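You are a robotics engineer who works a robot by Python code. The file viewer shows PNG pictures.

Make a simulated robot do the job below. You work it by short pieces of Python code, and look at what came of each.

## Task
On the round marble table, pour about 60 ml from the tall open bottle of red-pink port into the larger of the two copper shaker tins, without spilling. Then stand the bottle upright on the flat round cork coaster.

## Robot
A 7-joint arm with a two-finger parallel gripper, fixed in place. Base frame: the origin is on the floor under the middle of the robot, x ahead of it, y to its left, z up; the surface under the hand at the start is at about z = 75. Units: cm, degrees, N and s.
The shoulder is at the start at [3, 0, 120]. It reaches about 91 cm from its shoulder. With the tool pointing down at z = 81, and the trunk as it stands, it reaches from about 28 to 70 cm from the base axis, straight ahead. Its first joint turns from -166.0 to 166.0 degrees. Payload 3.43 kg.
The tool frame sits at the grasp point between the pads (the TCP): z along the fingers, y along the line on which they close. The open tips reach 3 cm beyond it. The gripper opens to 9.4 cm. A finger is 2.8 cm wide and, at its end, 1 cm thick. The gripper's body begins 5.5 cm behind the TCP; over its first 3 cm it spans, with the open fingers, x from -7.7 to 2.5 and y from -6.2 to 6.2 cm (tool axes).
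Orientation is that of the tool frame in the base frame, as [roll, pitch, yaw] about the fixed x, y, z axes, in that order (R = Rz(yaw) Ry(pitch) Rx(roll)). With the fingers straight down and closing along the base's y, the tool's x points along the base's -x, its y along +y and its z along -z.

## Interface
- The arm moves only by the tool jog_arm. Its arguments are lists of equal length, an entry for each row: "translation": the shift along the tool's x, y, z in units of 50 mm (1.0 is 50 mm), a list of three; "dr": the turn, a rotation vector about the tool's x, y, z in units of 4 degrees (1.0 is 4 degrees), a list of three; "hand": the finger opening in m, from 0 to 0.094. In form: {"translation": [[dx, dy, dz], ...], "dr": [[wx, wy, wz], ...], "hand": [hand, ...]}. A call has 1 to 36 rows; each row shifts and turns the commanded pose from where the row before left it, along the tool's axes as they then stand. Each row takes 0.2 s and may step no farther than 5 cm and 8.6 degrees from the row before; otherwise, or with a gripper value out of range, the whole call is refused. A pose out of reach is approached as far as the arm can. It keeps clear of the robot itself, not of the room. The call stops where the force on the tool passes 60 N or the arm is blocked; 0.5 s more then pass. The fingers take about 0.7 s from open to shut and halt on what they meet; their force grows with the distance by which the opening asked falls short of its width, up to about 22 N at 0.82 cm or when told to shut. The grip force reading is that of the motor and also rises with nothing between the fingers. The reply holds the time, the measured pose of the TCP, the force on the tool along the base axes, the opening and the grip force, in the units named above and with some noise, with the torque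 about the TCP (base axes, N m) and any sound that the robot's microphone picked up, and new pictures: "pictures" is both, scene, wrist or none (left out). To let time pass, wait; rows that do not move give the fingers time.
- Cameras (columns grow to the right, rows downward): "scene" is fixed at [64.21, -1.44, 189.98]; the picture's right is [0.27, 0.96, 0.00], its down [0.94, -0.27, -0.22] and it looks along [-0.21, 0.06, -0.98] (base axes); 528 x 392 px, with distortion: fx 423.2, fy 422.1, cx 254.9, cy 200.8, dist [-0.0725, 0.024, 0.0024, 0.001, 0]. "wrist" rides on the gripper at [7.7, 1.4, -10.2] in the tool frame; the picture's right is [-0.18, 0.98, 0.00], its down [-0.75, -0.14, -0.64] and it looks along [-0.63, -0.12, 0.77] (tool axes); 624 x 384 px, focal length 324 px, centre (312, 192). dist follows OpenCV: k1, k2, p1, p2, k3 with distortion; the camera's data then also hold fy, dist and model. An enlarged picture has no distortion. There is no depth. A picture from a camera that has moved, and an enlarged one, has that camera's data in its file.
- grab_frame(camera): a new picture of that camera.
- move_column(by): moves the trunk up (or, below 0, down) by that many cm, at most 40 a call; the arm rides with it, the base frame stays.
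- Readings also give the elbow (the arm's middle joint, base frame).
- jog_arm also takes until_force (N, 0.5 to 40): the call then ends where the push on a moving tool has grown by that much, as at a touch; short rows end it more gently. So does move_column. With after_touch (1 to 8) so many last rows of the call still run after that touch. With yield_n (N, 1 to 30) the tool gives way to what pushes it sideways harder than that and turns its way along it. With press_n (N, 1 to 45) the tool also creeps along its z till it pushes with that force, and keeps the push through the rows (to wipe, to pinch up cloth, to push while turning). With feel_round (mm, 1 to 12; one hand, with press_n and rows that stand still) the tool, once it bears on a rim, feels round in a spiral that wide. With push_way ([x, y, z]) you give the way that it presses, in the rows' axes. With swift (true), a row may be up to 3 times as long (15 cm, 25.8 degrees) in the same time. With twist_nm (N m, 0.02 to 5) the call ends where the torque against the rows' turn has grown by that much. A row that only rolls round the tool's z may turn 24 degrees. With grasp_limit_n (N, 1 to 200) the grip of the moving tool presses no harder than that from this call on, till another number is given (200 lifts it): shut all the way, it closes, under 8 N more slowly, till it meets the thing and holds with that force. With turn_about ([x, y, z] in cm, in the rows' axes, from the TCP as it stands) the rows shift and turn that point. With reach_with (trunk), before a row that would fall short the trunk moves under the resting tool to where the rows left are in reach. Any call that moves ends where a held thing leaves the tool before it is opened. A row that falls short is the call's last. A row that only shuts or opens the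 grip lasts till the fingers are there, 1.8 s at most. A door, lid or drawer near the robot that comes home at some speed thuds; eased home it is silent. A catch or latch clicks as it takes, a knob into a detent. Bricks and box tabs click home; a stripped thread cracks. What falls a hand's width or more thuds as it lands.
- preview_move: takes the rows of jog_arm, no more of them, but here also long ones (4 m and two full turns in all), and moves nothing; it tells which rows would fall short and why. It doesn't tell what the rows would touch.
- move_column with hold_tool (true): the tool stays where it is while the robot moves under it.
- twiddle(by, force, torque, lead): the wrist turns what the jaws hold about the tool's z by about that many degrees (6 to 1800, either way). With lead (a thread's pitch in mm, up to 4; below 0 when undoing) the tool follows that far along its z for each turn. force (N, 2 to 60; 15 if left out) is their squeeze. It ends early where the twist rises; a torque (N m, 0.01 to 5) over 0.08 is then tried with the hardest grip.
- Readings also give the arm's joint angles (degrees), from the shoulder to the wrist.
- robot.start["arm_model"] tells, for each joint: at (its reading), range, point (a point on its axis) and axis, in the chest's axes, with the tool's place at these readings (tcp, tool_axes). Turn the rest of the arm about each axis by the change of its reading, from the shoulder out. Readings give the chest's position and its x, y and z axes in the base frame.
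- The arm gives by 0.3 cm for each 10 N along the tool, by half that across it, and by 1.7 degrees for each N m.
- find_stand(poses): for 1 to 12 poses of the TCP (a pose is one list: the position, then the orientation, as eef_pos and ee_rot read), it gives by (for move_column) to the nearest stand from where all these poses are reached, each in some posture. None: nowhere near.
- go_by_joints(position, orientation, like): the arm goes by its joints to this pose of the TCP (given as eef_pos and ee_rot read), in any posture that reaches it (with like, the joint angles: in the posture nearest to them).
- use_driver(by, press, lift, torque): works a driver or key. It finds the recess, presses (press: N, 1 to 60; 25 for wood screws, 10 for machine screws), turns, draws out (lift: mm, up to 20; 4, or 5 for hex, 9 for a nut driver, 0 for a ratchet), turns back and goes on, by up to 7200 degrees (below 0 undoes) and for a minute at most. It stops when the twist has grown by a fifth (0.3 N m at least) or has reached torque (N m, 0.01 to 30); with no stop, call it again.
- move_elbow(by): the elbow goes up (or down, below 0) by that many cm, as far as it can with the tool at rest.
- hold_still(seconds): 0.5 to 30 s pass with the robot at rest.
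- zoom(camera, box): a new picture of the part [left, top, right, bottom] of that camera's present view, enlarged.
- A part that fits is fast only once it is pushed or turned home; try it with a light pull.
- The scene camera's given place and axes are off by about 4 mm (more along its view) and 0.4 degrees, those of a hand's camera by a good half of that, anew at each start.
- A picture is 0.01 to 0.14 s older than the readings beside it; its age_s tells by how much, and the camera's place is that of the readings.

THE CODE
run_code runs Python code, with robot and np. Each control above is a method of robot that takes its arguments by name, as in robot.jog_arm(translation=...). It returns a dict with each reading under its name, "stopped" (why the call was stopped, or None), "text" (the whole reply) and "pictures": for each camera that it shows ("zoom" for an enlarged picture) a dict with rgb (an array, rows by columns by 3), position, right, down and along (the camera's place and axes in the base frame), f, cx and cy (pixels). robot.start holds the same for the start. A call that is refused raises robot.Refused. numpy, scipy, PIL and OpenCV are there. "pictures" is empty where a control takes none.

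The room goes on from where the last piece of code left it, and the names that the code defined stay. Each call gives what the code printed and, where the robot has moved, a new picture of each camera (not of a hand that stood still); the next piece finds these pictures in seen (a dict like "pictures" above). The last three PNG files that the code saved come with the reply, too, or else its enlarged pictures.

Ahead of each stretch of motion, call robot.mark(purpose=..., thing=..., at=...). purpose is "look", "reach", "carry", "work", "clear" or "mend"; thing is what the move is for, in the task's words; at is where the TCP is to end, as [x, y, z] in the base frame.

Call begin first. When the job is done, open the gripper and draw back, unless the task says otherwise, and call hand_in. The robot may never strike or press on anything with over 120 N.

Request:
begin()

```text
The code runs in /workdir/runs/start0.
time_s: 0.0
eef_pos: [29.69, 24.03, 117.81]
ee_rot: [180.0, 0.1, -179.9]
wrist_force: [-0.4, 0.1, 0.5]
wrist_torque: [0.02, -0.03, -0.03]
grip_width: 9.4
grip_force: 0.1
joint angles: [-33.5, 5.2, 8.9, 122.6, -1.0, 52.2, 43.0]
elbow: [8.41, 4.31, 156.15]
trunk travel left (down, up): [-21.0, 38.0]
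chest position: [-0.04, 0.17, 120.04]
chest axes: [[1.0, 0.0002, -0.0001], [-0.0002, 1.0, -0.0001], [0.0001, 0.0001, 1.0]]
at 0 s; pictures: scene, wrist
```

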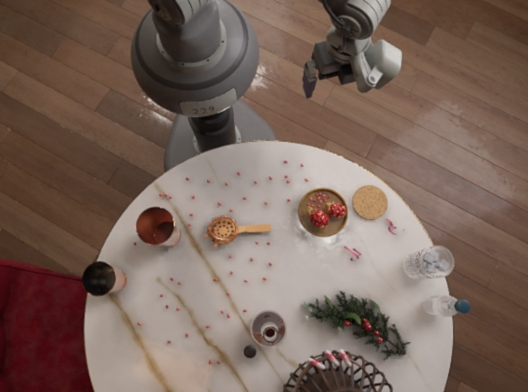

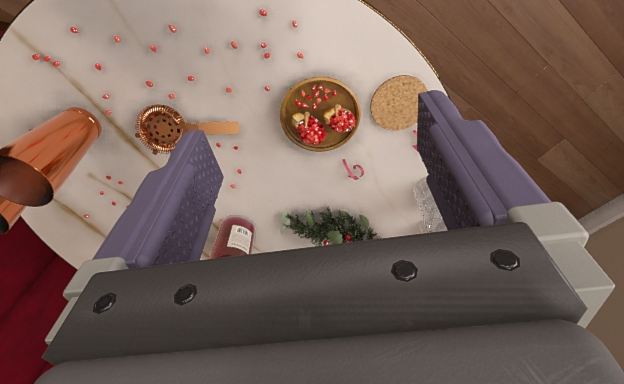

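```python
from PIL import Image
import cv2, json
s=robot.start
print({k:(v if k not in('pictures','text') else None) for k,v in s.items()})
for c,p in s['pictures'].items():
    print(c,{k:v for k,v in p.items() if k!='rgb'})
z1=robot.zoom(camera='scene',box=[228,295,308,375])
z2=robot.zoom(camera='scene',box=[70,190,200,310])
z3=robot.zoom(camera='scene',box=[60,130,480,392])
print(z1['text'])
print({k:v for k,v in z1['pictures']['zoom'].items() if k!='rgb'}, z1['pictures']['zoom']['rgb'].shape)
```

```text
{'stopped': None, 'text': None, 'time_s': 0.0, 'eef_pos': [29.69, 24.03, 117.81], 'ee_rot': [180.0, 0.1, -179.9], 'wrist_force': [-0.4, 0.1, 0.5], 'wrist_torque': [0.02, -0.03, -0.03], 'grip_width': 9.4, 'grip_force': 0.1, 'joint angles': [-33.5, 5.2, 8.9, 122.6, -1.0, 52.2, 43.0], 'elbow': [8.41, 4.31, 156.15], 'trunk travel left (down, up)': [-21.0, 38.0], 'chest position': [-0.04, 0.17, 120.04], 'chest axes': [[1.0, 0.0002, -0.0001], [-0.0002, 1.0, -0.0001], [0.0001, 0.0001, 1.0]], 'pictures': None, 'arm_model': {'at': [-33.48, 5.2, 8.91, 122.57, -1.0, 52.2, 42.95], 'range': [[-164.0, 164.0], [-84.0, 118.0], [-147.0, 147.0], [2.0, 147.0], [-164.0, 164.0], [-115.0, 115.0], [-172.0, 172.0]], 'point': [[2.99, -0.01, -16.54], [2.98, -0.01, 0.02], [3.81, 0.54, 10.9], [8.49, 4.33, 35.94], [16.44, 11.64, 32.33], [29.67, 23.97, 18.36], [29.67, 23.97, 11.36]], 'axis': [[0.0001, 0.0001, -1.0], [-0.5517, 0.8341, 0.0], [0.0755, 0.05, 0.9959], [-0.6736, 0.7389, 0.014], [0.5789, 0.5393, -0.6116], [-0.6815, 0.7318, 0.0003], [0.001, 0.0013, -1.0]], 'slides': [False, False, False, False, False, False, False], 'tcp': [29.69, 23.99, -2.14], 'tool_axes': [[-1.0, -0.0002, -0.001], [-0.0002, 1.0, 0.0013], [0.001, 0.0013, -1.0]]}}
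scene {'position': array([ 64.21,  -1.44, 189.98]), 'right': array([0.2749, 0.9615, 0.    ]), 'down': array([ 0.9377, -0.2681, -0.2212]), 'along': array([-0.2127,  0.0608, -0.9752]), 'f': 423.2, 'cx': 254.9, 'cy': 200.8, 'fy': 422.1, 'dist': array([-0.0725,  0.024 ,  0.0024,  0.001 ,  0.    ]), 'model': 'radial', 'age_s': 0.018}
wrist {'position': array([ 22.2 ,  25.47, 128.02]), 'right': array([0.1843, 0.9829, 0.0022]), 'down': array([ 0.7528, -0.1426,  0.6426]), 'along': array([ 0.632 , -0.1169, -0.7661]), 'f': 324.2, 'cx': 312.0, 'cy': 192.0, 'age_s': 0.019}
4.81 times; it has an f, cx and cy of its own
{'position': array([ 64.21,  -1.44, 189.98]), 'right': array([0.2749, 0.9615, 0.    ]), 'down': array([ 0.9377, -0.2681, -0.2212]), 'along': array([-0.2127,  0.0608, -0.9752]), 'f': 2034.4, 'cx': 200.6, 'cy': -455.0, 'age_s': 0.018} (393, 528, 3)
at 0 s; pictures: 002_zoom.png, 003_zoom.png, 004_zoom.png
```

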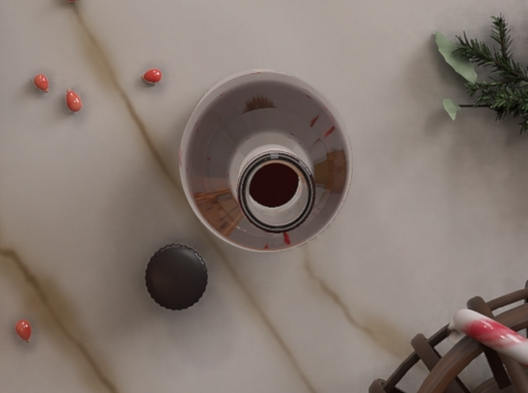

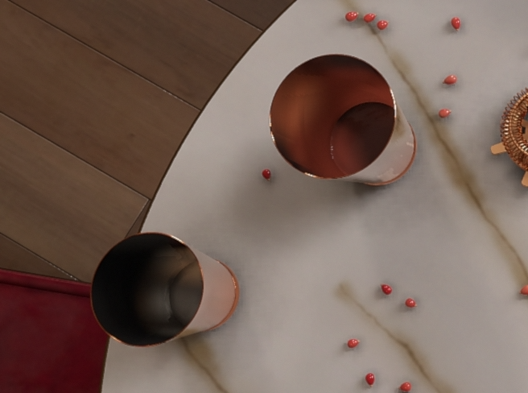

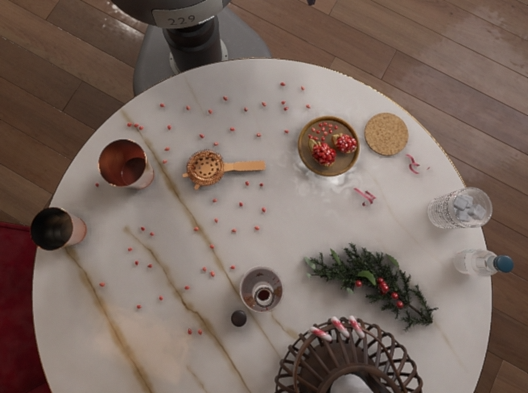

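```python
w1=robot.zoom(camera='wrist',box=[0,90,160,250])
w2=robot.zoom(camera='wrist',box=[190,195,290,275])
w3=robot.zoom(camera='wrist',box=[260,50,460,180])
for w in (w1,w2,w3,z2,z3): print({k:v for k,v in w['pictures']['zoom'].items() if k!='rgb'}, w['pictures']['zoom']['rgb'].shape)
```

```text
{'position': array([ 22.2 ,  25.47, 128.02]), 'right': array([0.1843, 0.9829, 0.0022]), 'down': array([ 0.7528, -0.1426,  0.6426]), 'along': array([ 0.632 , -0.1169, -0.7661]), 'f': 778.0, 'cx': 748.8, 'cy': 244.8, 'age_s': 0.019} (384, 624, 3)
{'position': array([ 22.2 ,  25.47, 128.02]), 'right': array([0.1843, 0.9829, 0.0022]), 'down': array([ 0.7528, -0.1426,  0.6426]), 'along': array([ 0.632 , -0.1169, -0.7661]), 'f': 1556.0, 'cx': 657.6, 'cy': -14.4, 'age_s': 0.019} (384, 624, 3)
{'position': array([ 22.2 ,  25.47, 128.02]), 'right': array([0.1843, 0.9829, 0.0022]), 'down': array([ 0.7528, -0.1426,  0.6426]), 'along': array([ 0.632 , -0.1169, -0.7661]), 'f': 957.6, 'cx': 170.2, 'cy': 419.4, 'age_s': 0.019} (384, 624, 3)
{'position': array([ 64.21,  -1.44, 189.98]), 'right': array([0.2749, 0.9615, 0.    ]), 'down': array([ 0.9377, -0.2681, -0.2212]), 'along': array([-0.2127,  0.0608, -0.9752]), 'f': 1359.2, 'cx': 654.6, 'cy': 35.8, 'age_s': 0.018} (393, 528, 3)
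{'position': array([ 64.21,  -1.44, 189.98]), 'right': array([0.2749, 0.9615, 0.    ]), 'down': array([ 0.9377, -0.2681, -0.2212]), 'along': array([-0.2127,  0.0608, -0.9752]), 'f': 517.9, 'cx': 244.9, 'cy': 132.1, 'age_s': 0.018} (393, 528, 3)
at 0 s; pictures: 005_zoom.png, 006_zoom.png, 007_zoom.png
```

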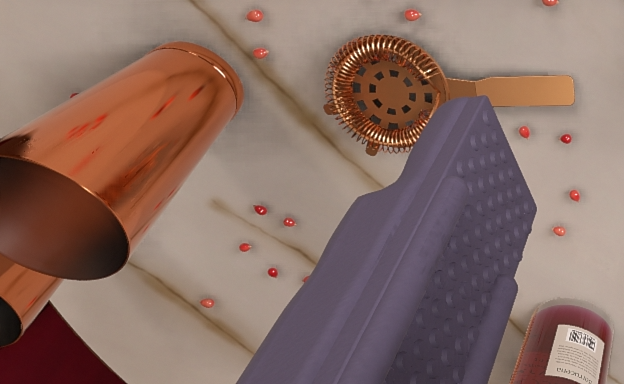

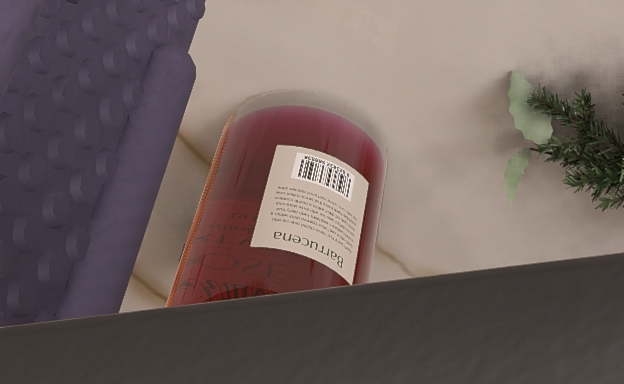

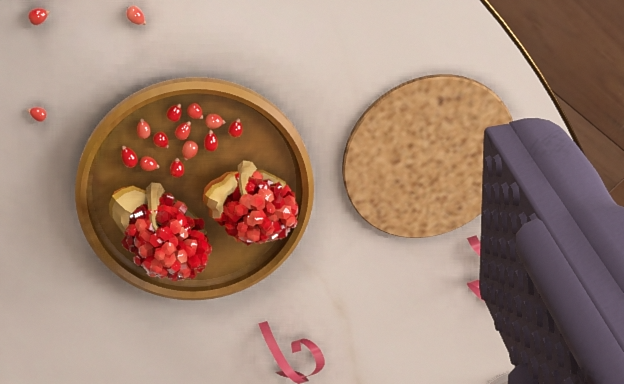

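```python
from scipy.spatial.transform import Rotation as Rot
from scipy.optimize import least_squares
np.set_printoptions(precision=2,suppress=True)
def ray(p,u,v):
    if 'dist' in p and p.get('dist') is not None:
        K=np.array([[p['f'],0,p['cx']],[0,p.get('fy',p['f']),p['cy']],[0,0,1]])
        x,y=cv2.undistortPoints(np.array([[[u,v]]],float),K,np.array(p['dist']))[0,0]
    else:
        x=(u-p['cx'])/p['f'];y=(v-p['cy'])/p['f']
    d=np.array(p['along'])+x*np.array(p['right'])+y*np.array(p['down'])
    return np.array(p['position']),d/np.linalg.norm(d)
def atz(p,u,v,z):
    o,d=ray(p,u,v);return o+d*(z-o[2])/d[2]
def proj(p,X):
    X=np.atleast_2d(X)-np.array(p['position'])
    z=X@p['along'];x=X@p['right']/z;y=X@p['down']/z
    if p.get('dist') is not None:
        k1,k2,p1,p2,k3=p['dist'];r2=x*x+y*y;f=1+k1*r2+k2*r2*r2
        x,y=x*f+2*p1*x*y+p2*(r2+2*x*x),y*f+p1*(r2+2*y*y)+2*p2*x*y
    return np.stack([p['cx']+p['f']*x,p['cy']+p.get('fy',p['f'])*y],-1)
def tri(obs):
    A=np.zeros((3,3));b=np.zeros(3);rs=[ray(*o) for o in obs]
    for o,d in rs:
        M=np.eye(3)-np.outer(d,d);A+=M;b+=M@o
    X=np.linalg.solve(A,b)
    return X,[round(float(np.linalg.norm(np.cross(X-o,d))),2) for o,d in rs]
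Z1,Z2,Z3,W1,W2,W3=[z['pictures']['zoom'] for z in (z1,z2,z3,w1,w2,w3)]
print(tri([(Z2,386,289),(W1,260,210)]))
print(tri([(Z2,410,303),(W1,290,222)]))
print(tri([(Z2,353,343),(W1,245,247)]))
print(tri([(Z2,370,379),(W1,273,272)]))
print(tri([(Z2,444,113),(W1,261,53)]))
print(tri([(Z2,450,80),(W1,254,15)]))
print('coaster',tri([(Z3,387,134),(W3,432,156)]))
S0=robot.start['pictures']['scene'];Wr0=robot.start['pictures']['wrist']
def up(p,name,k=2,box=None):
    im=p['rgb']
    if box: im=im[box[1]:box[3],box[0]:box[2]]
    Image.fromarray(cv2.resize(im,None,fx=k,fy=k,interpolation=cv2.INTER_CUBIC)).save(name)
up(Z1,'a.png');up(Z2,'b.png');up(W1,'c.png')
```

```text
(array([ 53.71, -21.65,  76.27]), [0.24, 0.24])
(array([ 55.37, -20.01,  76.18]), [0.2, 0.2])
(array([ 57.17, -25.28,  76.24]), [0.26, 0.26])
(array([ 60.33, -24.62,  76.17]), [0.27, 0.27])
(array([ 40.82, -13.46,  76.22]), [0.16, 0.16])
(array([ 38.16, -12.29,  76.17]), [0.18, 0.18])
coaster (array([48.54, 36.21, 75.91]), [0.17, 0.17])
at 0 s; pictures: a.png, b.png, c.png
```

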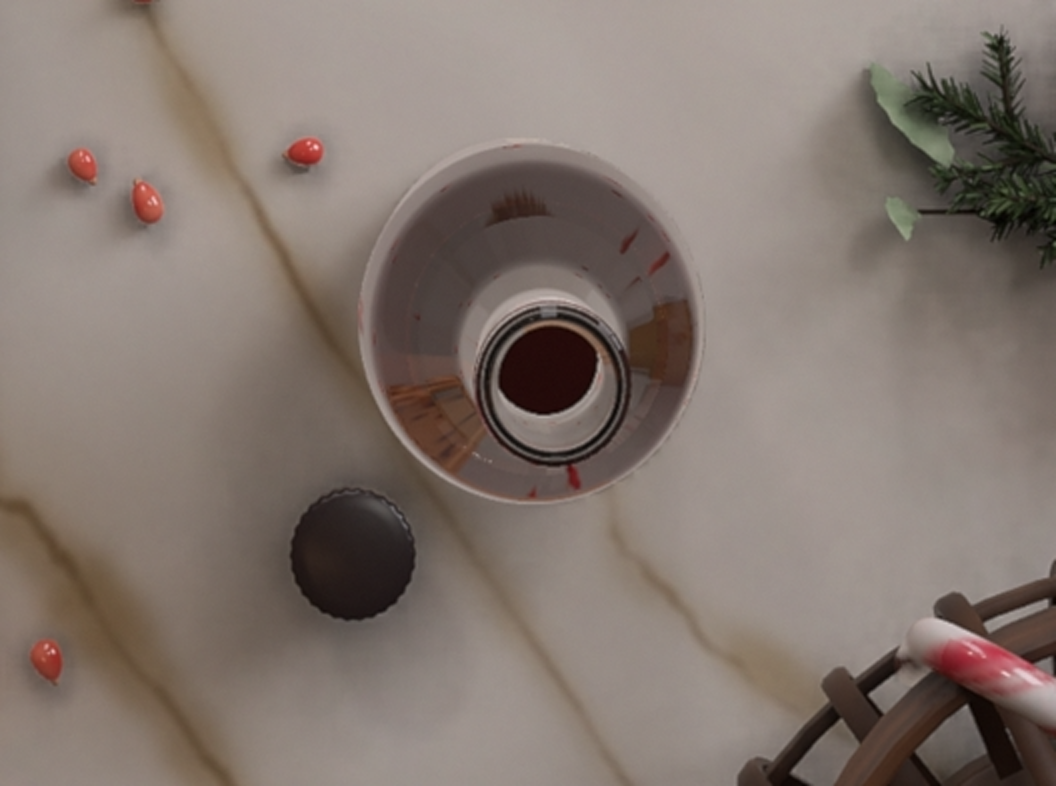

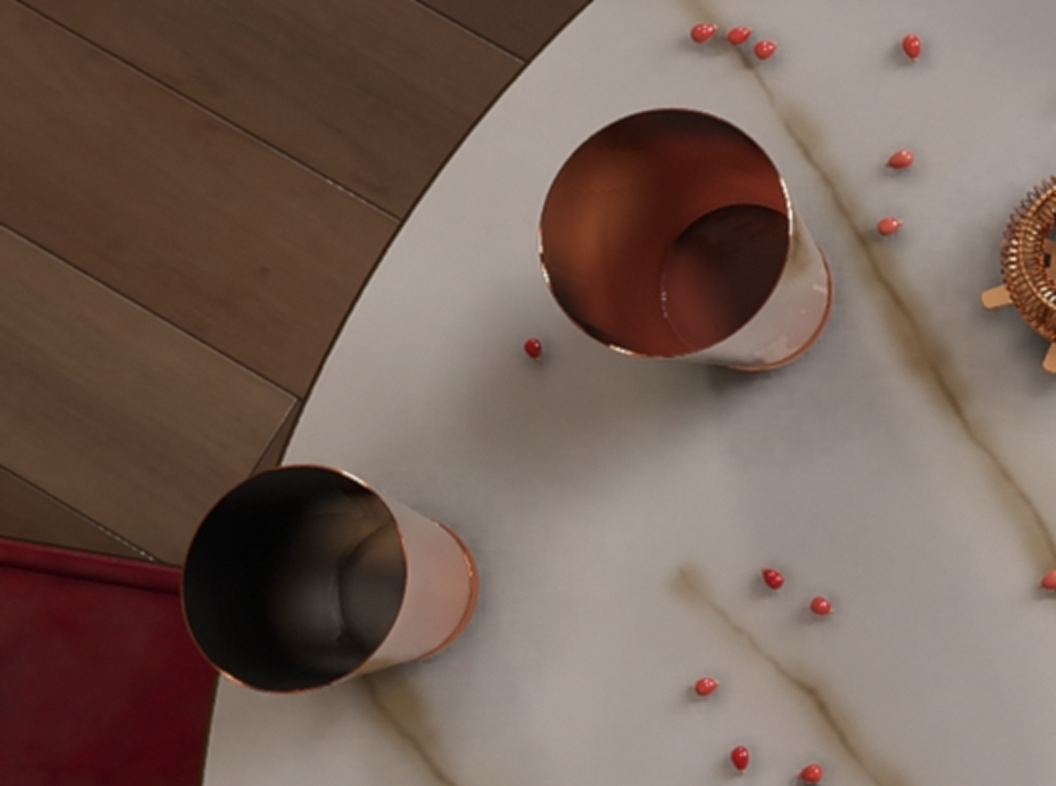

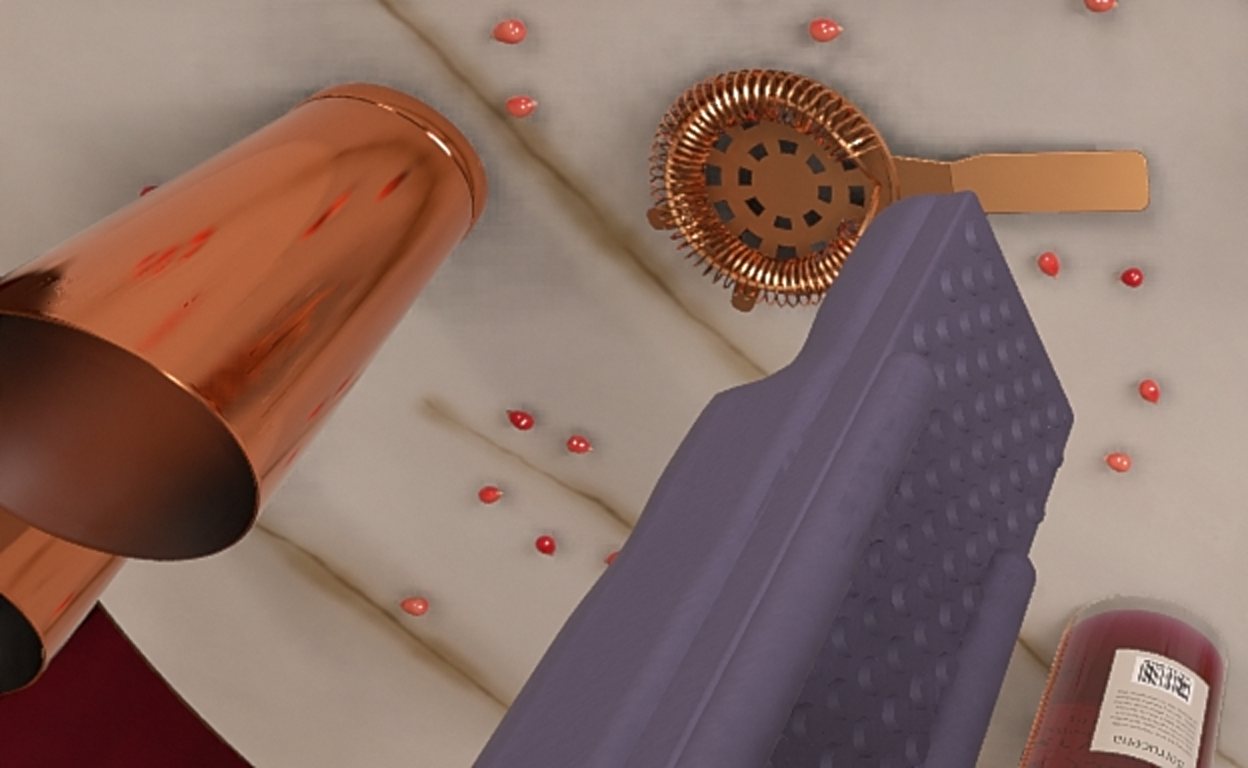

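```python
def fitc(obs,x0,zfix=None):
    def res(q):
        z=q[3] if zfix is None else zfix
        r=[]
        for p,pts in obs:
            for u,v in pts:
                X=atz(p,u,v,z);r.append(np.hypot(X[0]-q[0],X[1]-q[1])-q[2])
        return np.array(r)
    s=least_squares(res,x0 if zfix is None else x0[:3]);return s.x,np.abs(s.fun).max()
h=lambda L:[((u+.5)/2-.5,(v+.5)/2-.5) for u,v in L]
rimA=h([(541,240),(670,109),(791,220),(660,358),(580,142),(760,147),(577,328),(750,320)])
rimAw=h([(0,313),(100,337),(180,383),(240,447),(259,505),(230,548),(165,561),(80,547),(20,519)])
print('rimA',fitc([(Z2,rimA),(W1,rimAw)],[42,-20,4.5,93]))
baseA=h([(832,290),(815,338),(770,369),(740,371),(823,255)])
baseAw=h([(310,97),(360,84),(420,100),(470,140),(487,185),(478,220)])
print('baseA',fitc([(Z2,baseA),(W1,baseAw)],[42,-20,3,76]))
print('baseA',fitc([(Z2,baseA)],[42,-20,3,76],76),fitc([(W1,baseAw)],[42,-20,3,76],75.6))
rimB=h([(181,590),(300,464),(407,570),(290,694),(220,496),(375,490),(215,668),(370,660)])
baseB=h([(445,526),(470,553),(479,590),(465,628),(430,657)])
print('baseB',fitc([(Z2,baseB)],[50,-37,3,76],76))
for z in (86,88,90,92,94): print(z,fitc([(Z2,rimB)],[50,-37,3,76],z))
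print('rimB',fitc([(Z2,rimB),(W1,h([(0,593),(30,620),(46,660),(30,685),(5,694)]))],[50,-37,4,90]))
mouth=h([(476,383),(553,301),(631,383),(553,466),(498,326),(608,326),(500,442),(607,442)])
body=h([(360,330),(704,325),(532,503),(410,452),(652,453)])
for z in (90,95,100,105,108): print(z,fitc([(Z1,mouth)],[70,0,1,z],z),fitc([(Z1,body)],[70,0,3,z],z))
print('bottle base',fitc([(W2,[(230,113),(250,96),(290,88),(330,94),(365,114),(387,145)])],[72,0,3,75],75.6))
```

```text
rimA (array([ 42.16, -19.54,   4.53,  92.76]), np.float64(0.18117981742305656))
baseA (array([ 42.03, -19.61,   3.32,  76.17]), np.float64(0.2319258654125531))
baseA (array([ 42.07, -19.57,   3.33]), np.float64(0.015747548400647737)) (array([ 42.09, -19.98,   3.19]), np.float64(0.07762607952935463))
baseB (array([ 50.17, -36.11,   2.93]), np.float64(0.029248572867120348))
86 (array([ 49.79, -37.07,   4.28]), np.float64(0.045851606219828867))
88 (array([ 50.06, -36.38,   4.19]), np.float64(0.04496967290103804))
90 (array([ 50.34, -35.69,   4.11]), np.float64(0.04408774149973915))
92 (array([ 50.62, -35.01,   4.03]), np.float64(0.043205809953383856))
94 (array([ 50.9 , -34.32,   3.95]), np.float64(0.042323877918068575))
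rimB (array([ 50.04, -36.19,   4.04,  88.93]), np.float64(0.34895264543775806))
90 (array([73.34, -0.34,  1.83]), np.float64(0.02674741437512318)) (array([71.88, -0.45,  4.06]), np.float64(0.024673720267010424))
95 (array([72.88, -0.4 ,  1.74]), np.float64(0.02540977465068117)) (array([71.5 , -0.5 ,  3.86]), np.float64(0.023439787573683812))
100 (array([72.42, -0.45,  1.65]), np.float64(0.02407213796715113)) (array([71.12, -0.55,  3.65]), np.float64(0.022205854896081956))
105 (array([71.97, -0.51,  1.56]), np.float64(0.022734499640242545)) (array([70.73, -0.6 ,  3.45]), np.float64(0.0209719196795648))
108 (array([71.69, -0.54,  1.5 ]), np.float64(0.021931916702621512)) (array([70.5 , -0.63,  3.33]), np.float64(0.020231561918317542))
bottle base (array([72.3 , -1.13,  3.98]), np.float64(0.049414346139655674))
at 0 s; pictures: none, as the robot has not moved
```

```python
import time
TBOX=[112,194,200,259]
T0=robot.zoom(camera='scene',box=TBOX)['pictures']['zoom'];up(T0,'a.png')
C0=robot.zoom(camera='scene',box=[290,165,410,255])['pictures']['zoom'];up(C0,'b.png')
AM=robot.start['arm_model']
def fk(q,chest=np.array([-0.04,0.17,120.04])):
    R=np.eye(3);t=np.zeros(3);pts=[]
    for i in range(7):
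        p=np.array(AM['point'][i]);a=np.array(AM['axis'][i])
        pts.append(R@p+t+chest)
        Ri=Rot.from_rotvec(a/np.linalg.norm(a)*np.radians(q[i]-AM['at'][i])).as_matrix()
        t=R@(p-Ri@p)+t;R=R@Ri
    return R@np.array(AM['tcp'])+t+chest,R@np.array(AM['tool_axes']).T,np.array(pts)
def Rgrip(yaw,pitch,tilt=0):
    # tool z at yaw, pitched down; camera below; tilt: about the level approach line (top goes to the right)
    B=np.array([[0,0,-1],[0,1,0],[1,0,0]],float).T
    return (Rot.from_euler('z',yaw,degrees=True)*Rot.from_euler('x',tilt,degrees=True)*Rot.from_euler('y',pitch,degrees=True)).as_matrix()@B
def eul(R): return Rot.from_matrix(R).as_euler('xyz',degrees=True)
def pose(r): return np.array(r['eef_pos'],float),Rot.from_euler('xyz',r['ee_rot'],degrees=True).as_matrix()
def rows(p0,R0,poses,hand):
    T=[];D=[]
    for p,R in poses:
        T.append((R0.T@(np.array(p)-p0)/5).tolist());D.append((np.degrees(Rot.from_matrix(R0.T@R).as_rotvec())/4).tolist())
        p0,R0=np.array(p,float),R
    return dict(translation=T,dr=D,hand=[hand]*len(T) if np.isscalar(hand) else list(hand))
def ik(p,R,q0):
    lo,hi=np.array(AM['range']).T
    def res(q):
        P,Q,_=fk(q);return np.r_[P-p,np.degrees(Rot.from_matrix(Q.T@R).as_rotvec())*.5,(q-q0)*.01]
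    s=least_squares(res,np.clip(q0,lo+.1,hi-.1),bounds=(lo,hi));return s.x,np.abs(s.fun[:6]).max()
p0,R0=pose(robot.start)
way=[([45,8,106],Rgrip(-5,48)),([59,1,91],Rgrip(-8,8)),([71.7,-.8,88.5],Rgrip(-8,8)),([69,-1,93],Rgrip(-10,8)),([57,-5,92],Rgrip(-40,8,45)),([53.5,-6,94],Rgrip(-40,8,80)),([53.5,-6,98],Rgrip(-40,8,95)),([57,-2,95],Rgrip(-30,8,30)),([55,15,99],Rgrip(0,8)),([48.5,36.2,96],Rgrip(25,8)),([48.5,36.2,89],Rgrip(25,8)),([39,31.8,92],Rgrip(25,8))]
print(robot.preview_move(**rows(p0,R0,way,.094))['text'])
q=np.array(robot.start['joint angles'])
for p,R in way:
    q,e=ik(np.array(p),R,q);print(p,q,round(e,2),fk(q)[2][3],fk(q)[2][5])
```

```text
every row is in reach
[45, 8, 106] [-45.7   24.8  -31.   142.29  12.52 -22.83  13.21] 0.03 [ 17.02  11.83 151.76] [ 31.37   9.18 121.25]
[59, 1, 91] [-31.96  78.06 -26.21 113.7   26.81 -77.77  27.63] 0.02 [ 34.63  17.98 124.3 ] [38.9   3.84 93.88]
[71.7, -0.8, 88.5] [-23.72  85.24 -28.89  85.57  24.14 -60.21  22.44] 0.01 [ 37.13  13.21 119.81] [51.59  2.03 91.36]
[69, -1, 93] [-26.67  77.69 -29.61  96.9   24.2  -62.36  23.53] 0.0 [ 36.18  14.78 124.64] [49.01  2.53 95.85]
[57, -5, 92] [-21.94  73.25 -12.7  111.07  50.4  -77.25  56.03] 0.01 [ 36.56  12.82 127.05] [40.16  6.51 94.02]
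[53.5, -6, 94] [-15.15  71.57  -6.71 118.78  44.58 -91.39  91.79] 0.01 [ 37.53   9.08 128.03] [36.16  4.91 94.5 ]
[53.5, -6, 98] [-12.39  65.96  -4.22 122.64  42.79 -94.36 103.57] 0.0 [ 36.96   7.36 131.47] [36.13  4.88 97.76]
[57, -2, 95] [-28.14  68.9  -18.   117.45  43.57 -74.82  46.08] 0.01 [ 34.57  15.77 129.84] [38.7   6.91 97.47]
[55, 15, 99] [-48.59  63.54 -24.56 124.14  31.49 -74.06  21.53] 0.0 [ 26.67  24.71 133.23] [ 34.7   15.   101.85]
[48.5, 36.2, 96] [-62.21  66.89 -18.26 114.89  26.58 -74.64  15.4 ] 0.0 [ 20.24  30.47 131.08] [30.1  27.62 98.86]
[48.5, 36.2, 89] [-60.9   77.62 -16.27 106.79  28.88 -77.22  15.91] 0.0 [ 21.52  31.39 124.35] [30.1  27.62 91.86]
[39, 31.8, 92] [-66.59  73.03 -12.27 126.17  34.61 -90.33  20.5 ] 0.0 [ 17.93  32.77 127.18] [20.6  23.23 94.86]
at 0 s; pictures: scene, wrist, a.png, b.png
```

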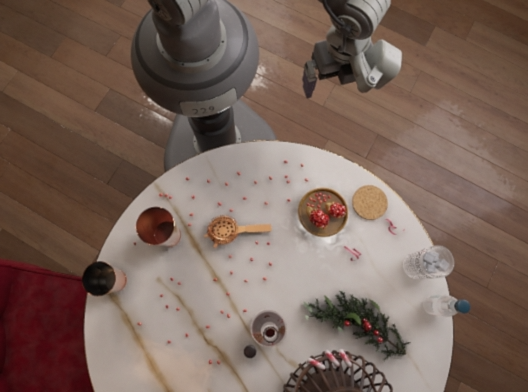

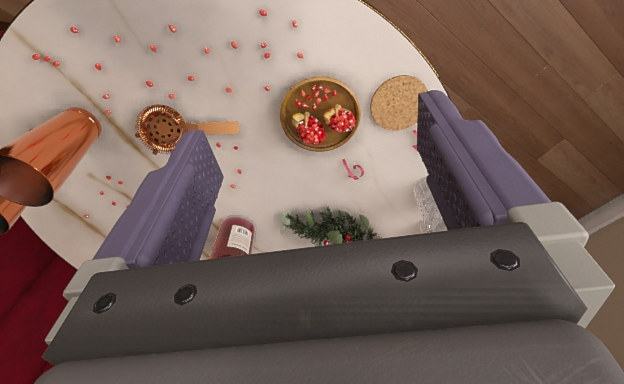

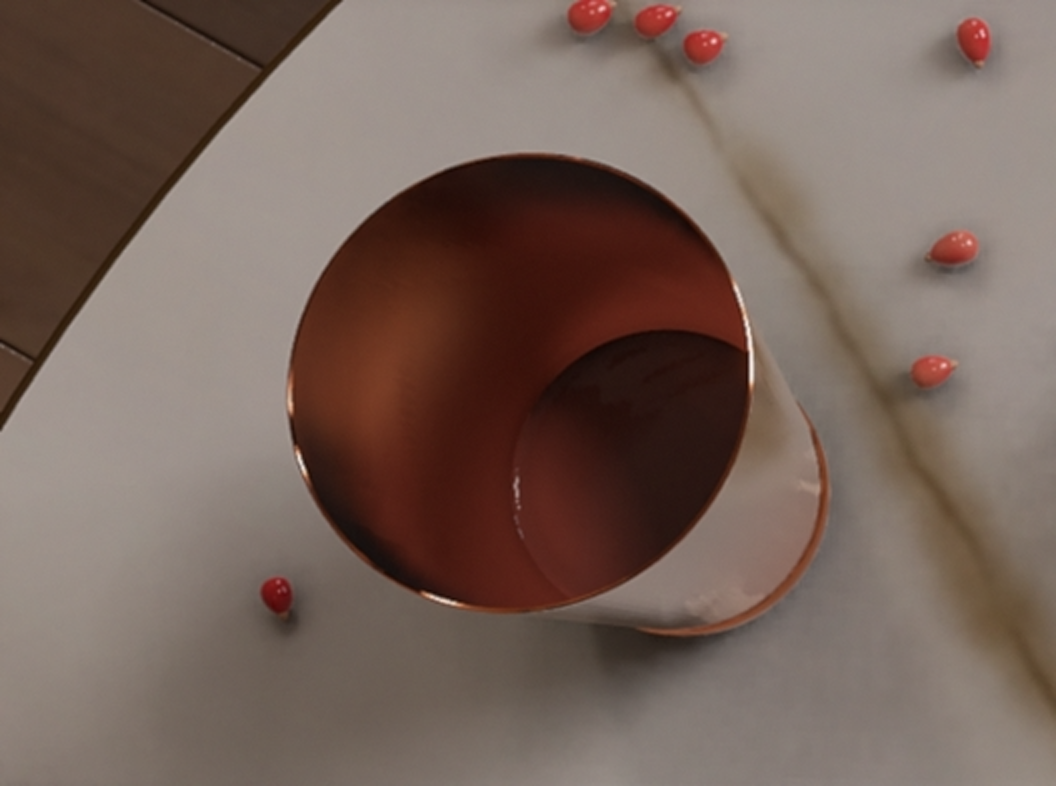

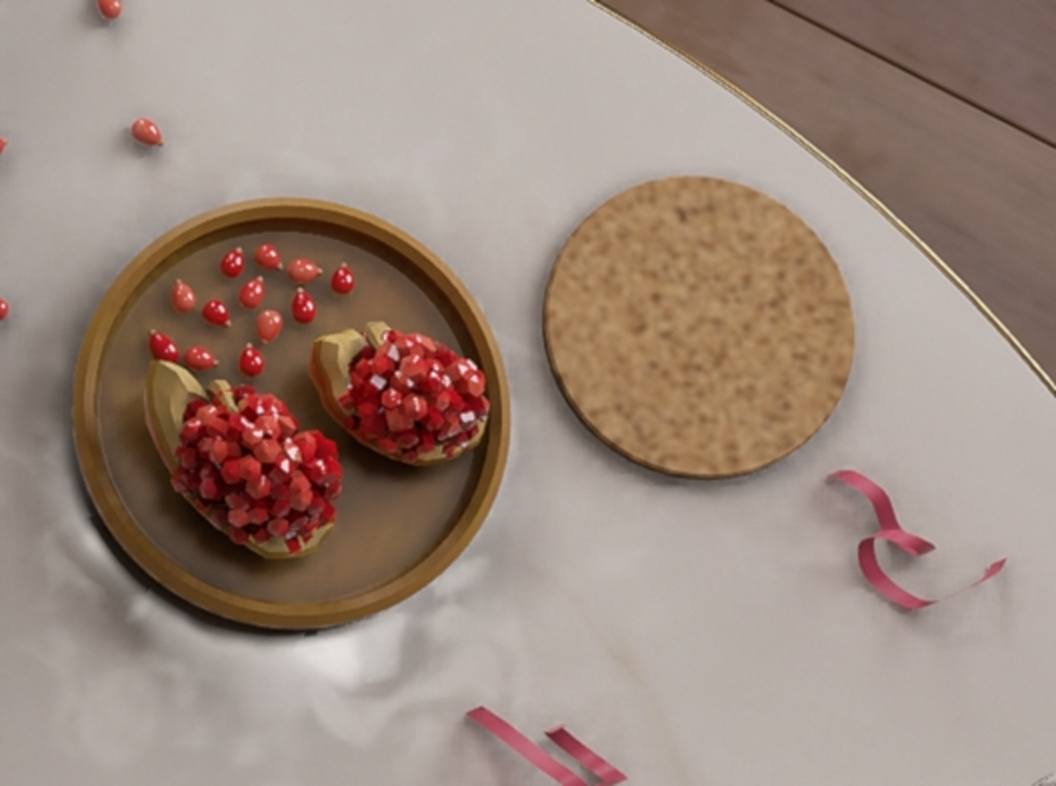

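```python
rim0=h([(290,390),(530,154),(752,370),(500,611),(365,214),(680,211),(360,548),(680,540)])
print(fitc([(T0,rim0)],[42,-20,4,93],92.8))
liq0=h([(745,351),(700,333),(660,330),(600,347),(550,384),(522,430),(514,480),(524,540),(545,575),(570,598)])
for z in (76,77,78,79,80): print(z,fitc([(T0,liq0)],[42,-20,3,76],z))
print('coaster',fitc([(C0,h([(547,320),(700,176),(854,330),(705,475),(592,215),(808,220),(590,425),(810,433)]))],[48,36,5,76],76))
print('pome',tri([(C0,412/2,392/2),(W3,257,212)]),tri([(C0,257/2,467/2),(W3,165,243)]))
def mj(s): return s**3*(10-15*s+6*s*s)
def ss(s): return s*s*(3-2*s)
from scipy.spatial.transform import Slerp
cur=[p0,R0]
def go(poses,hand,**k):
    r=robot.jog_arm(**rows(cur[0],cur[1],poses,hand),**k)
    cur[0],cur[1]=np.array(poses[-1][0],float),poses[-1][1]
    return r
def line(p,R,n):
    sl=Slerp([0,1],Rot.from_matrix([cur[1],R]))
    return [(cur[0]+(np.array(p)-cur[0])*ss(i/n),sl(ss(i/n)).as_matrix()) for i in range(1,n+1)]
robot.mark(purpose='reach',thing='tall open bottle of port',at=[71.7,-0.8,88.5])
r=go(line([48,4,106],Rgrip(-10,51),12),.094,pictures='both');print(r['text'])
V1=r['pictures']['wrist'];up(V1,'a.png')
```

```text
(array([ 42.25, -19.41,   4.54]), np.float64(0.09218734820250418))
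76 (array([ 41.57, -19.91,   3.42]), np.float64(0.026656955497115664))
77 (array([ 41.77, -19.75,   3.39]), np.float64(0.02642308153349493))
78 (array([ 41.97, -19.58,   3.36]), np.float64(0.026189207546357895))
79 (array([ 42.17, -19.42,   3.33]), np.float64(0.0259553335984104))
80 (array([ 42.37, -19.26,   3.3 ]), np.float64(0.025721459856359985))
coaster (array([48.42, 36.31,  4.91]), np.float64(0.09761295900287337))
pome (array([48.44, 25.78, 79.24]), [0.16, 0.16]) (array([49.36, 20.38, 79.4 ]), [0.2, 0.2])
time_s: 3.2
eef_pos: [47.97, 3.92, 106.0]
ee_rot: [-179.9, 38.6, 169.9]
wrist_force: [-0.3, -0.7, 1.0]
wrist_torque: [0.01, -0.01, 0.04]
grip_width: 9.4
grip_force: 0.0
joint angles: [-66.6, 45.3, -67.0, 136.6, -52.0, -27.6, 87.9]
elbow: [16.75, 23.19, 144.55]
joints allow a turn about the tool's z of: [280.0, -310.0]
trunk travel left (down, up): [-21.0, 38.0]
chest position: [-0.04, 0.16, 120.03]
chest axes: [[1.0, 0.0, -0.0002], [0.0, 1.0, 0.0], [0.0002, 0.0, 1.0]]
at 3 s; pictures: scene, wrist, a.png
```

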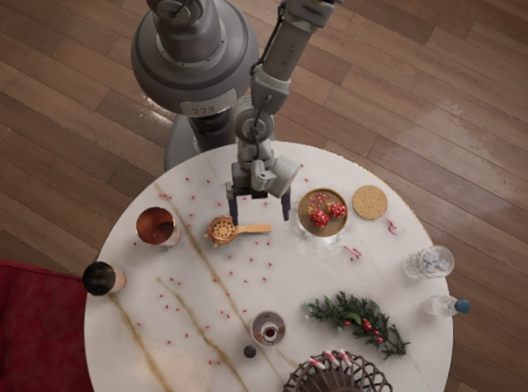

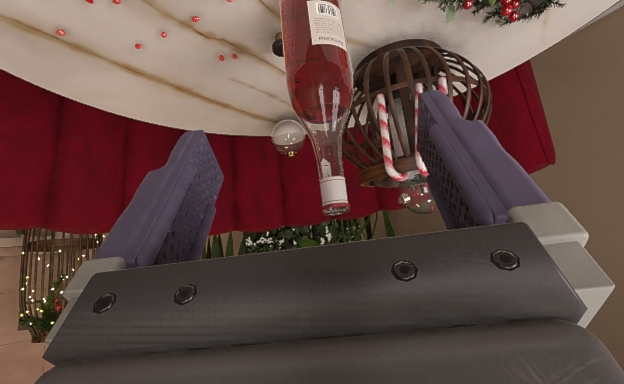

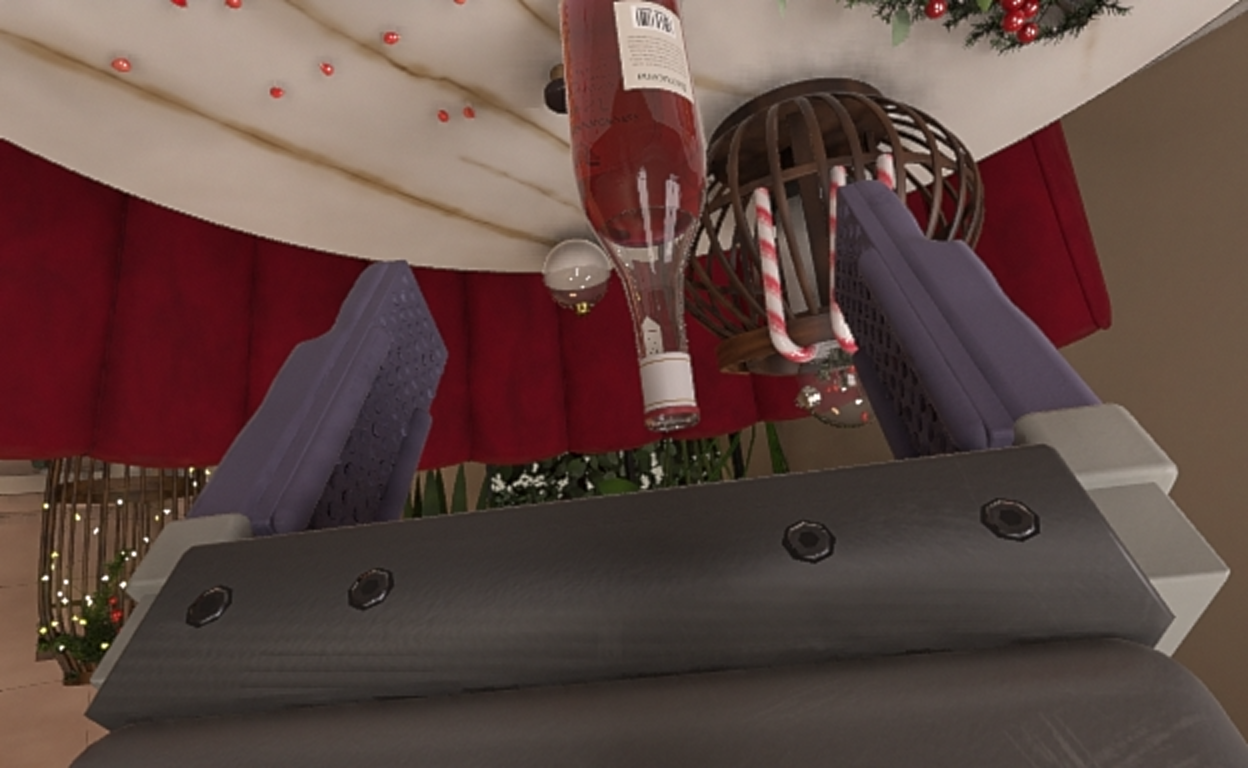

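```python
B1=robot.zoom(camera='wrist',box=[270,110,370,225])['pictures']['zoom'];up(B1,'a.png')
B2=robot.zoom(camera='wrist',box=[265,0,365,135])['pictures']['zoom'];up(B2,'b.png')
G1=robot.zoom(camera='scene',box=[200,110,320,240])['pictures']['zoom'];up(G1,'c.png')
```

```text
at 3 s; pictures: a.png, b.png, c.png
```

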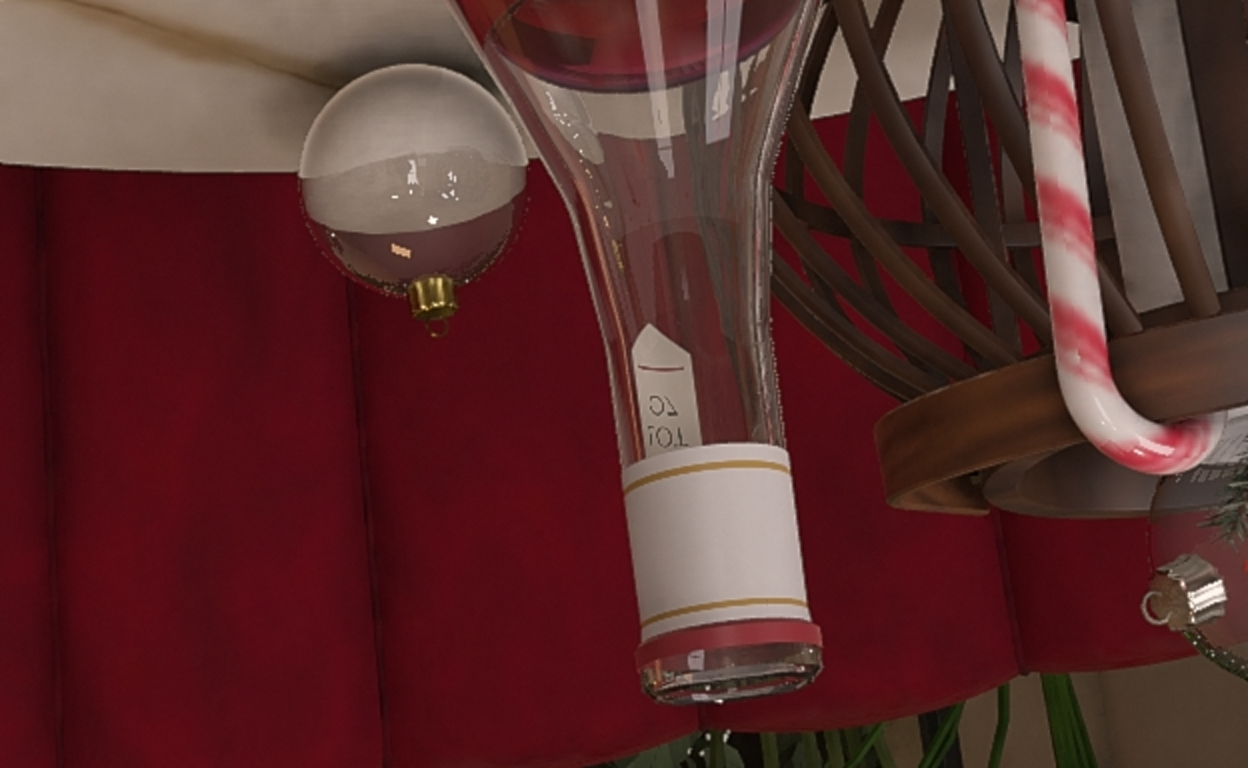

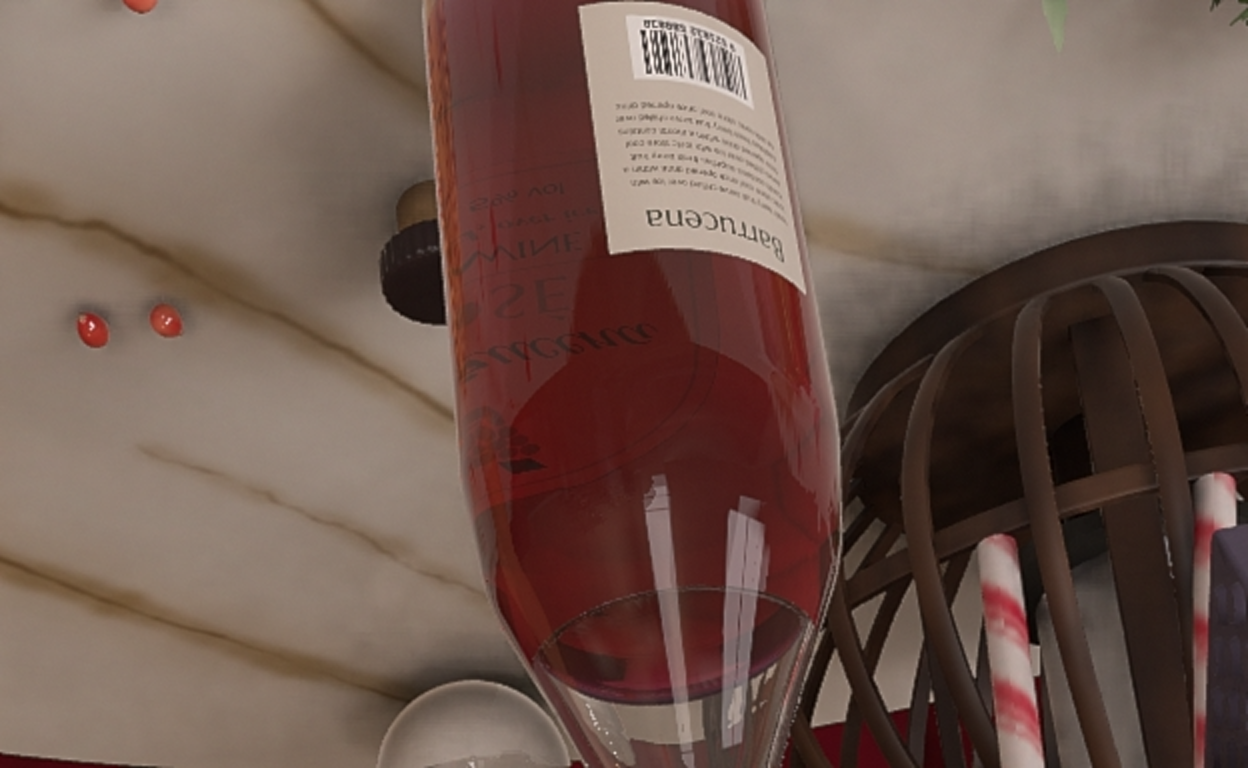

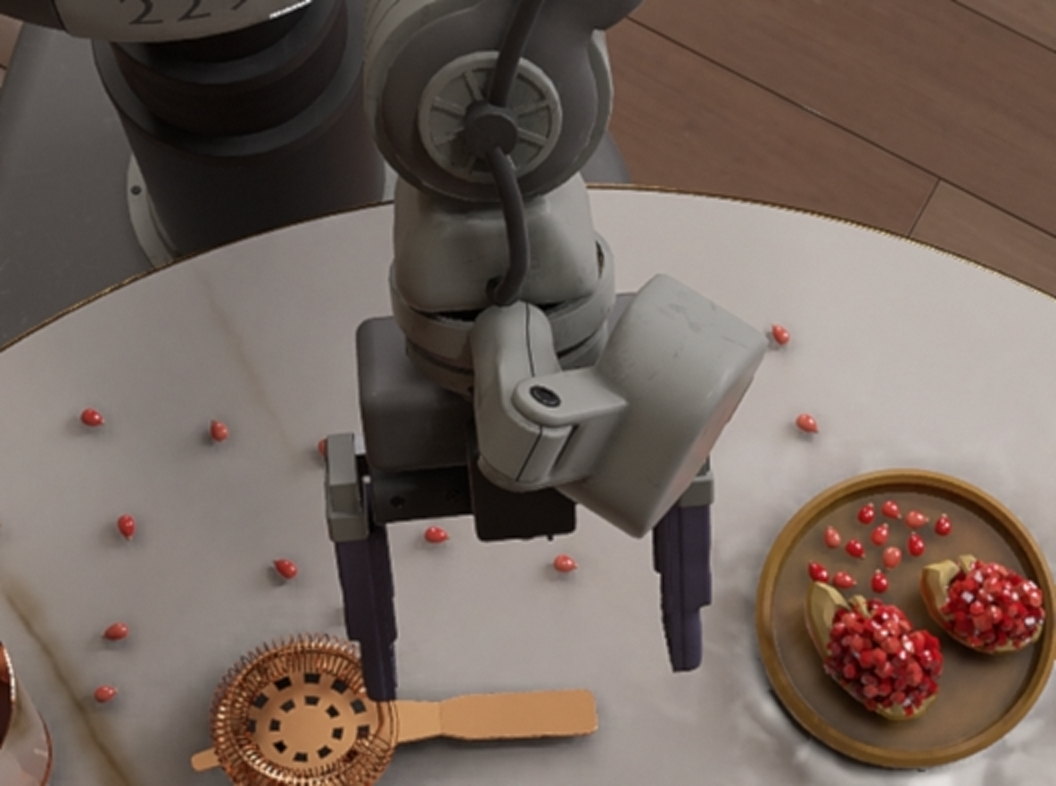

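```python
M,e=tri([(Z1,*h([(553.5,383.5)])[0]),(B1,*h([(733,686)])[0])]);print('mouth',M,e)
def sil(p,L,Rr,c):
    # for each silhouette pixel: signed distance of its ray from the vertical axis, and z there
    out=[]
    for u,v in h(L)+h(Rr):
        o,d=ray(p,u,v);dh=d[:2]/np.linalg.norm(d[:2]);t=(c-o[:2])@dh/np.linalg.norm(d[:2])
        X=o+t*d;out.append((X[2],dh[0]*(X[1]-c[1])-dh[1]*(X[0]-c[0])))
    return np.array(out)
c=M[:2]
print(sil(B2,[(422,10),(434,150),(445,300),(456,420),(463,490),(476,550),(495,610),(528,675),(558,735)],[(768,10),(792,150),(818,300),(837,410),(843,480),(843,540),(830,610),(808,680),(790,745)],c))
print(sil(B1,[(500,90),(545,165),(575,235),(598,330),(612,410),(623,480),(640,630),(638,660),(644,688)],[(800,70),(780,150),(772,220),(775,320),(783,410),(791,460),(809,610),(821,635),(823,665)],c))
print('level',fitc([(B2,h([(535,660),(560,628),(620,599),(700,587),(770,594),(808,614)]))],[72,0,3,95],95))
for z in (94,95,96,97):print(z,[atz(B2,*h([(700,587)])[0],z)])
print(tri([(Z1,*h([(147,201)])[0]),(B2,*h([(166,320)])[0])]),tri([(Z1,*h([(82,165)])[0]),(B2,*h([(92,329)])[0])]))
```

```text
mouth [ 72.    -0.68 104.31] [0.18, 0.18]
[[75.79 -3.92]
 [79.5  -4.  ]
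 [83.34 -4.13]
 [86.3  -4.18]
 [87.99 -4.2 ]
 [89.43 -4.06]
 [90.85 -3.8 ]
 [92.39 -3.26]
 [93.8  -2.78]
 [77.38  3.93]
 [81.04  3.97]
 [84.82  4.02]
 [87.49  4.06]
 [89.12  3.95]
 [90.47  3.76]
 [91.96  3.27]
 [93.39  2.6 ]
 [94.74  2.03]]
[[ 93.05  -2.93]
 [ 94.56  -2.29]
 [ 95.93  -1.91]
 [ 97.73  -1.71]
 [ 99.21  -1.64]
 [100.49  -1.6 ]
 [103.15  -1.63]
 [103.66  -1.73]
 [104.15  -1.69]
 [ 93.49   2.47]
 [ 94.91   1.91]
 [ 96.17   1.59]
 [ 98.     1.4 ]
 [ 99.63   1.32]
 [100.54   1.33]
 [103.18   1.27]
 [103.64   1.42]
 [104.15   1.38]]
level (array([66.24,  0.53,  2.52]), np.float64(0.030311768661775318))
94 [array([65.96,  1.24, 94.  ])]
95 [array([64.  ,  1.65, 95.  ])]
96 [array([62.05,  2.07, 96.  ])]
97 [array([60.09,  2.48, 97.  ])]
(array([66.73, -9.06, 84.76]), [0.27, 0.27]) (array([ 65.49, -10.22,  85.35]), [0.13, 0.13])
at 3 s; pictures: none, as the robot has not moved
```

```python
for uv in [(370,385),(420,335),(470,298),(455,320)]: print('lantern',atz(Z1,*uv,86),atz(Z1,*uv,92))
YAW=-10;PIT=12
Rg=Rgrip(YAW,PIT)
G=np.array([71.9,-0.78,85.9])
pre=G-9.5*Rg[:,2]
def bez(P,R,n,ease=ss):
    P=[cur[0]]+[np.array(p,float) for p in P];sl=Slerp([0,1],Rot.from_matrix([cur[1],R]));out=[]
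    for i in range(1,n+1):
        s=ease(i/n);Q=P
        while len(Q)>1: Q=[a+(b-a)*s for a,b in zip(Q,Q[1:])]
        out.append((Q[0],sl(s).as_matrix()))
    return out
path=bez([pre-7*Rg[:,2]+[0,0,2]],Rg,1)
path=bez([pre-7*Rg[:,2]+[0,0,2],pre],Rg,12)
print(robot.preview_move(**rows(cur[0],cur[1],path,.094))['text'])
r=go(path,.094,pictures='both');print(r['text'],pre)
V2=r['pictures']['wrist'];up(V2,'a.png')
G2=robot.zoom(camera='scene',box=[210,250,330,370])['pictures']['zoom'];up(G2,'b.png')
```

```text
lantern [83.45  1.5  86.  ] [82.34  1.33 92.  ]
lantern [81.95  4.48 86.  ] [80.93  4.14 92.  ]
lantern [81.01  7.3  86.  ] [80.04  6.8  92.  ]
lantern [81.77  6.3  86.  ] [80.75  5.86 92.  ]
every row is in reach
time_s: 6.0
eef_pos: [62.66, 0.87, 87.86]
ee_rot: [-179.7, 78.1, 170.1]
wrist_force: [-0.3, 0.0, -0.5]
wrist_torque: [-0.02, -0.02, 0.05]
grip_width: 9.4
grip_force: 0.1
joint angles: [-57.6, 105.5, -57.2, 104.6, 34.0, -46.8, 65.4]
elbow: [24.17, 27.47, 108.15]
joints allow a turn about the tool's z of: [250.0, -250.0]
trunk travel left (down, up): [-21.0, 38.0]
chest position: [-0.03, 0.06, 119.97]
chest axes: [[1.0, 0.0, -0.0002], [0.0, 1.0, -0.0002], [0.0002, 0.0002, 1.0]] [62.75  0.83 87.88]
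at 6 s; pictures: scene, wrist, a.png, b.png
```

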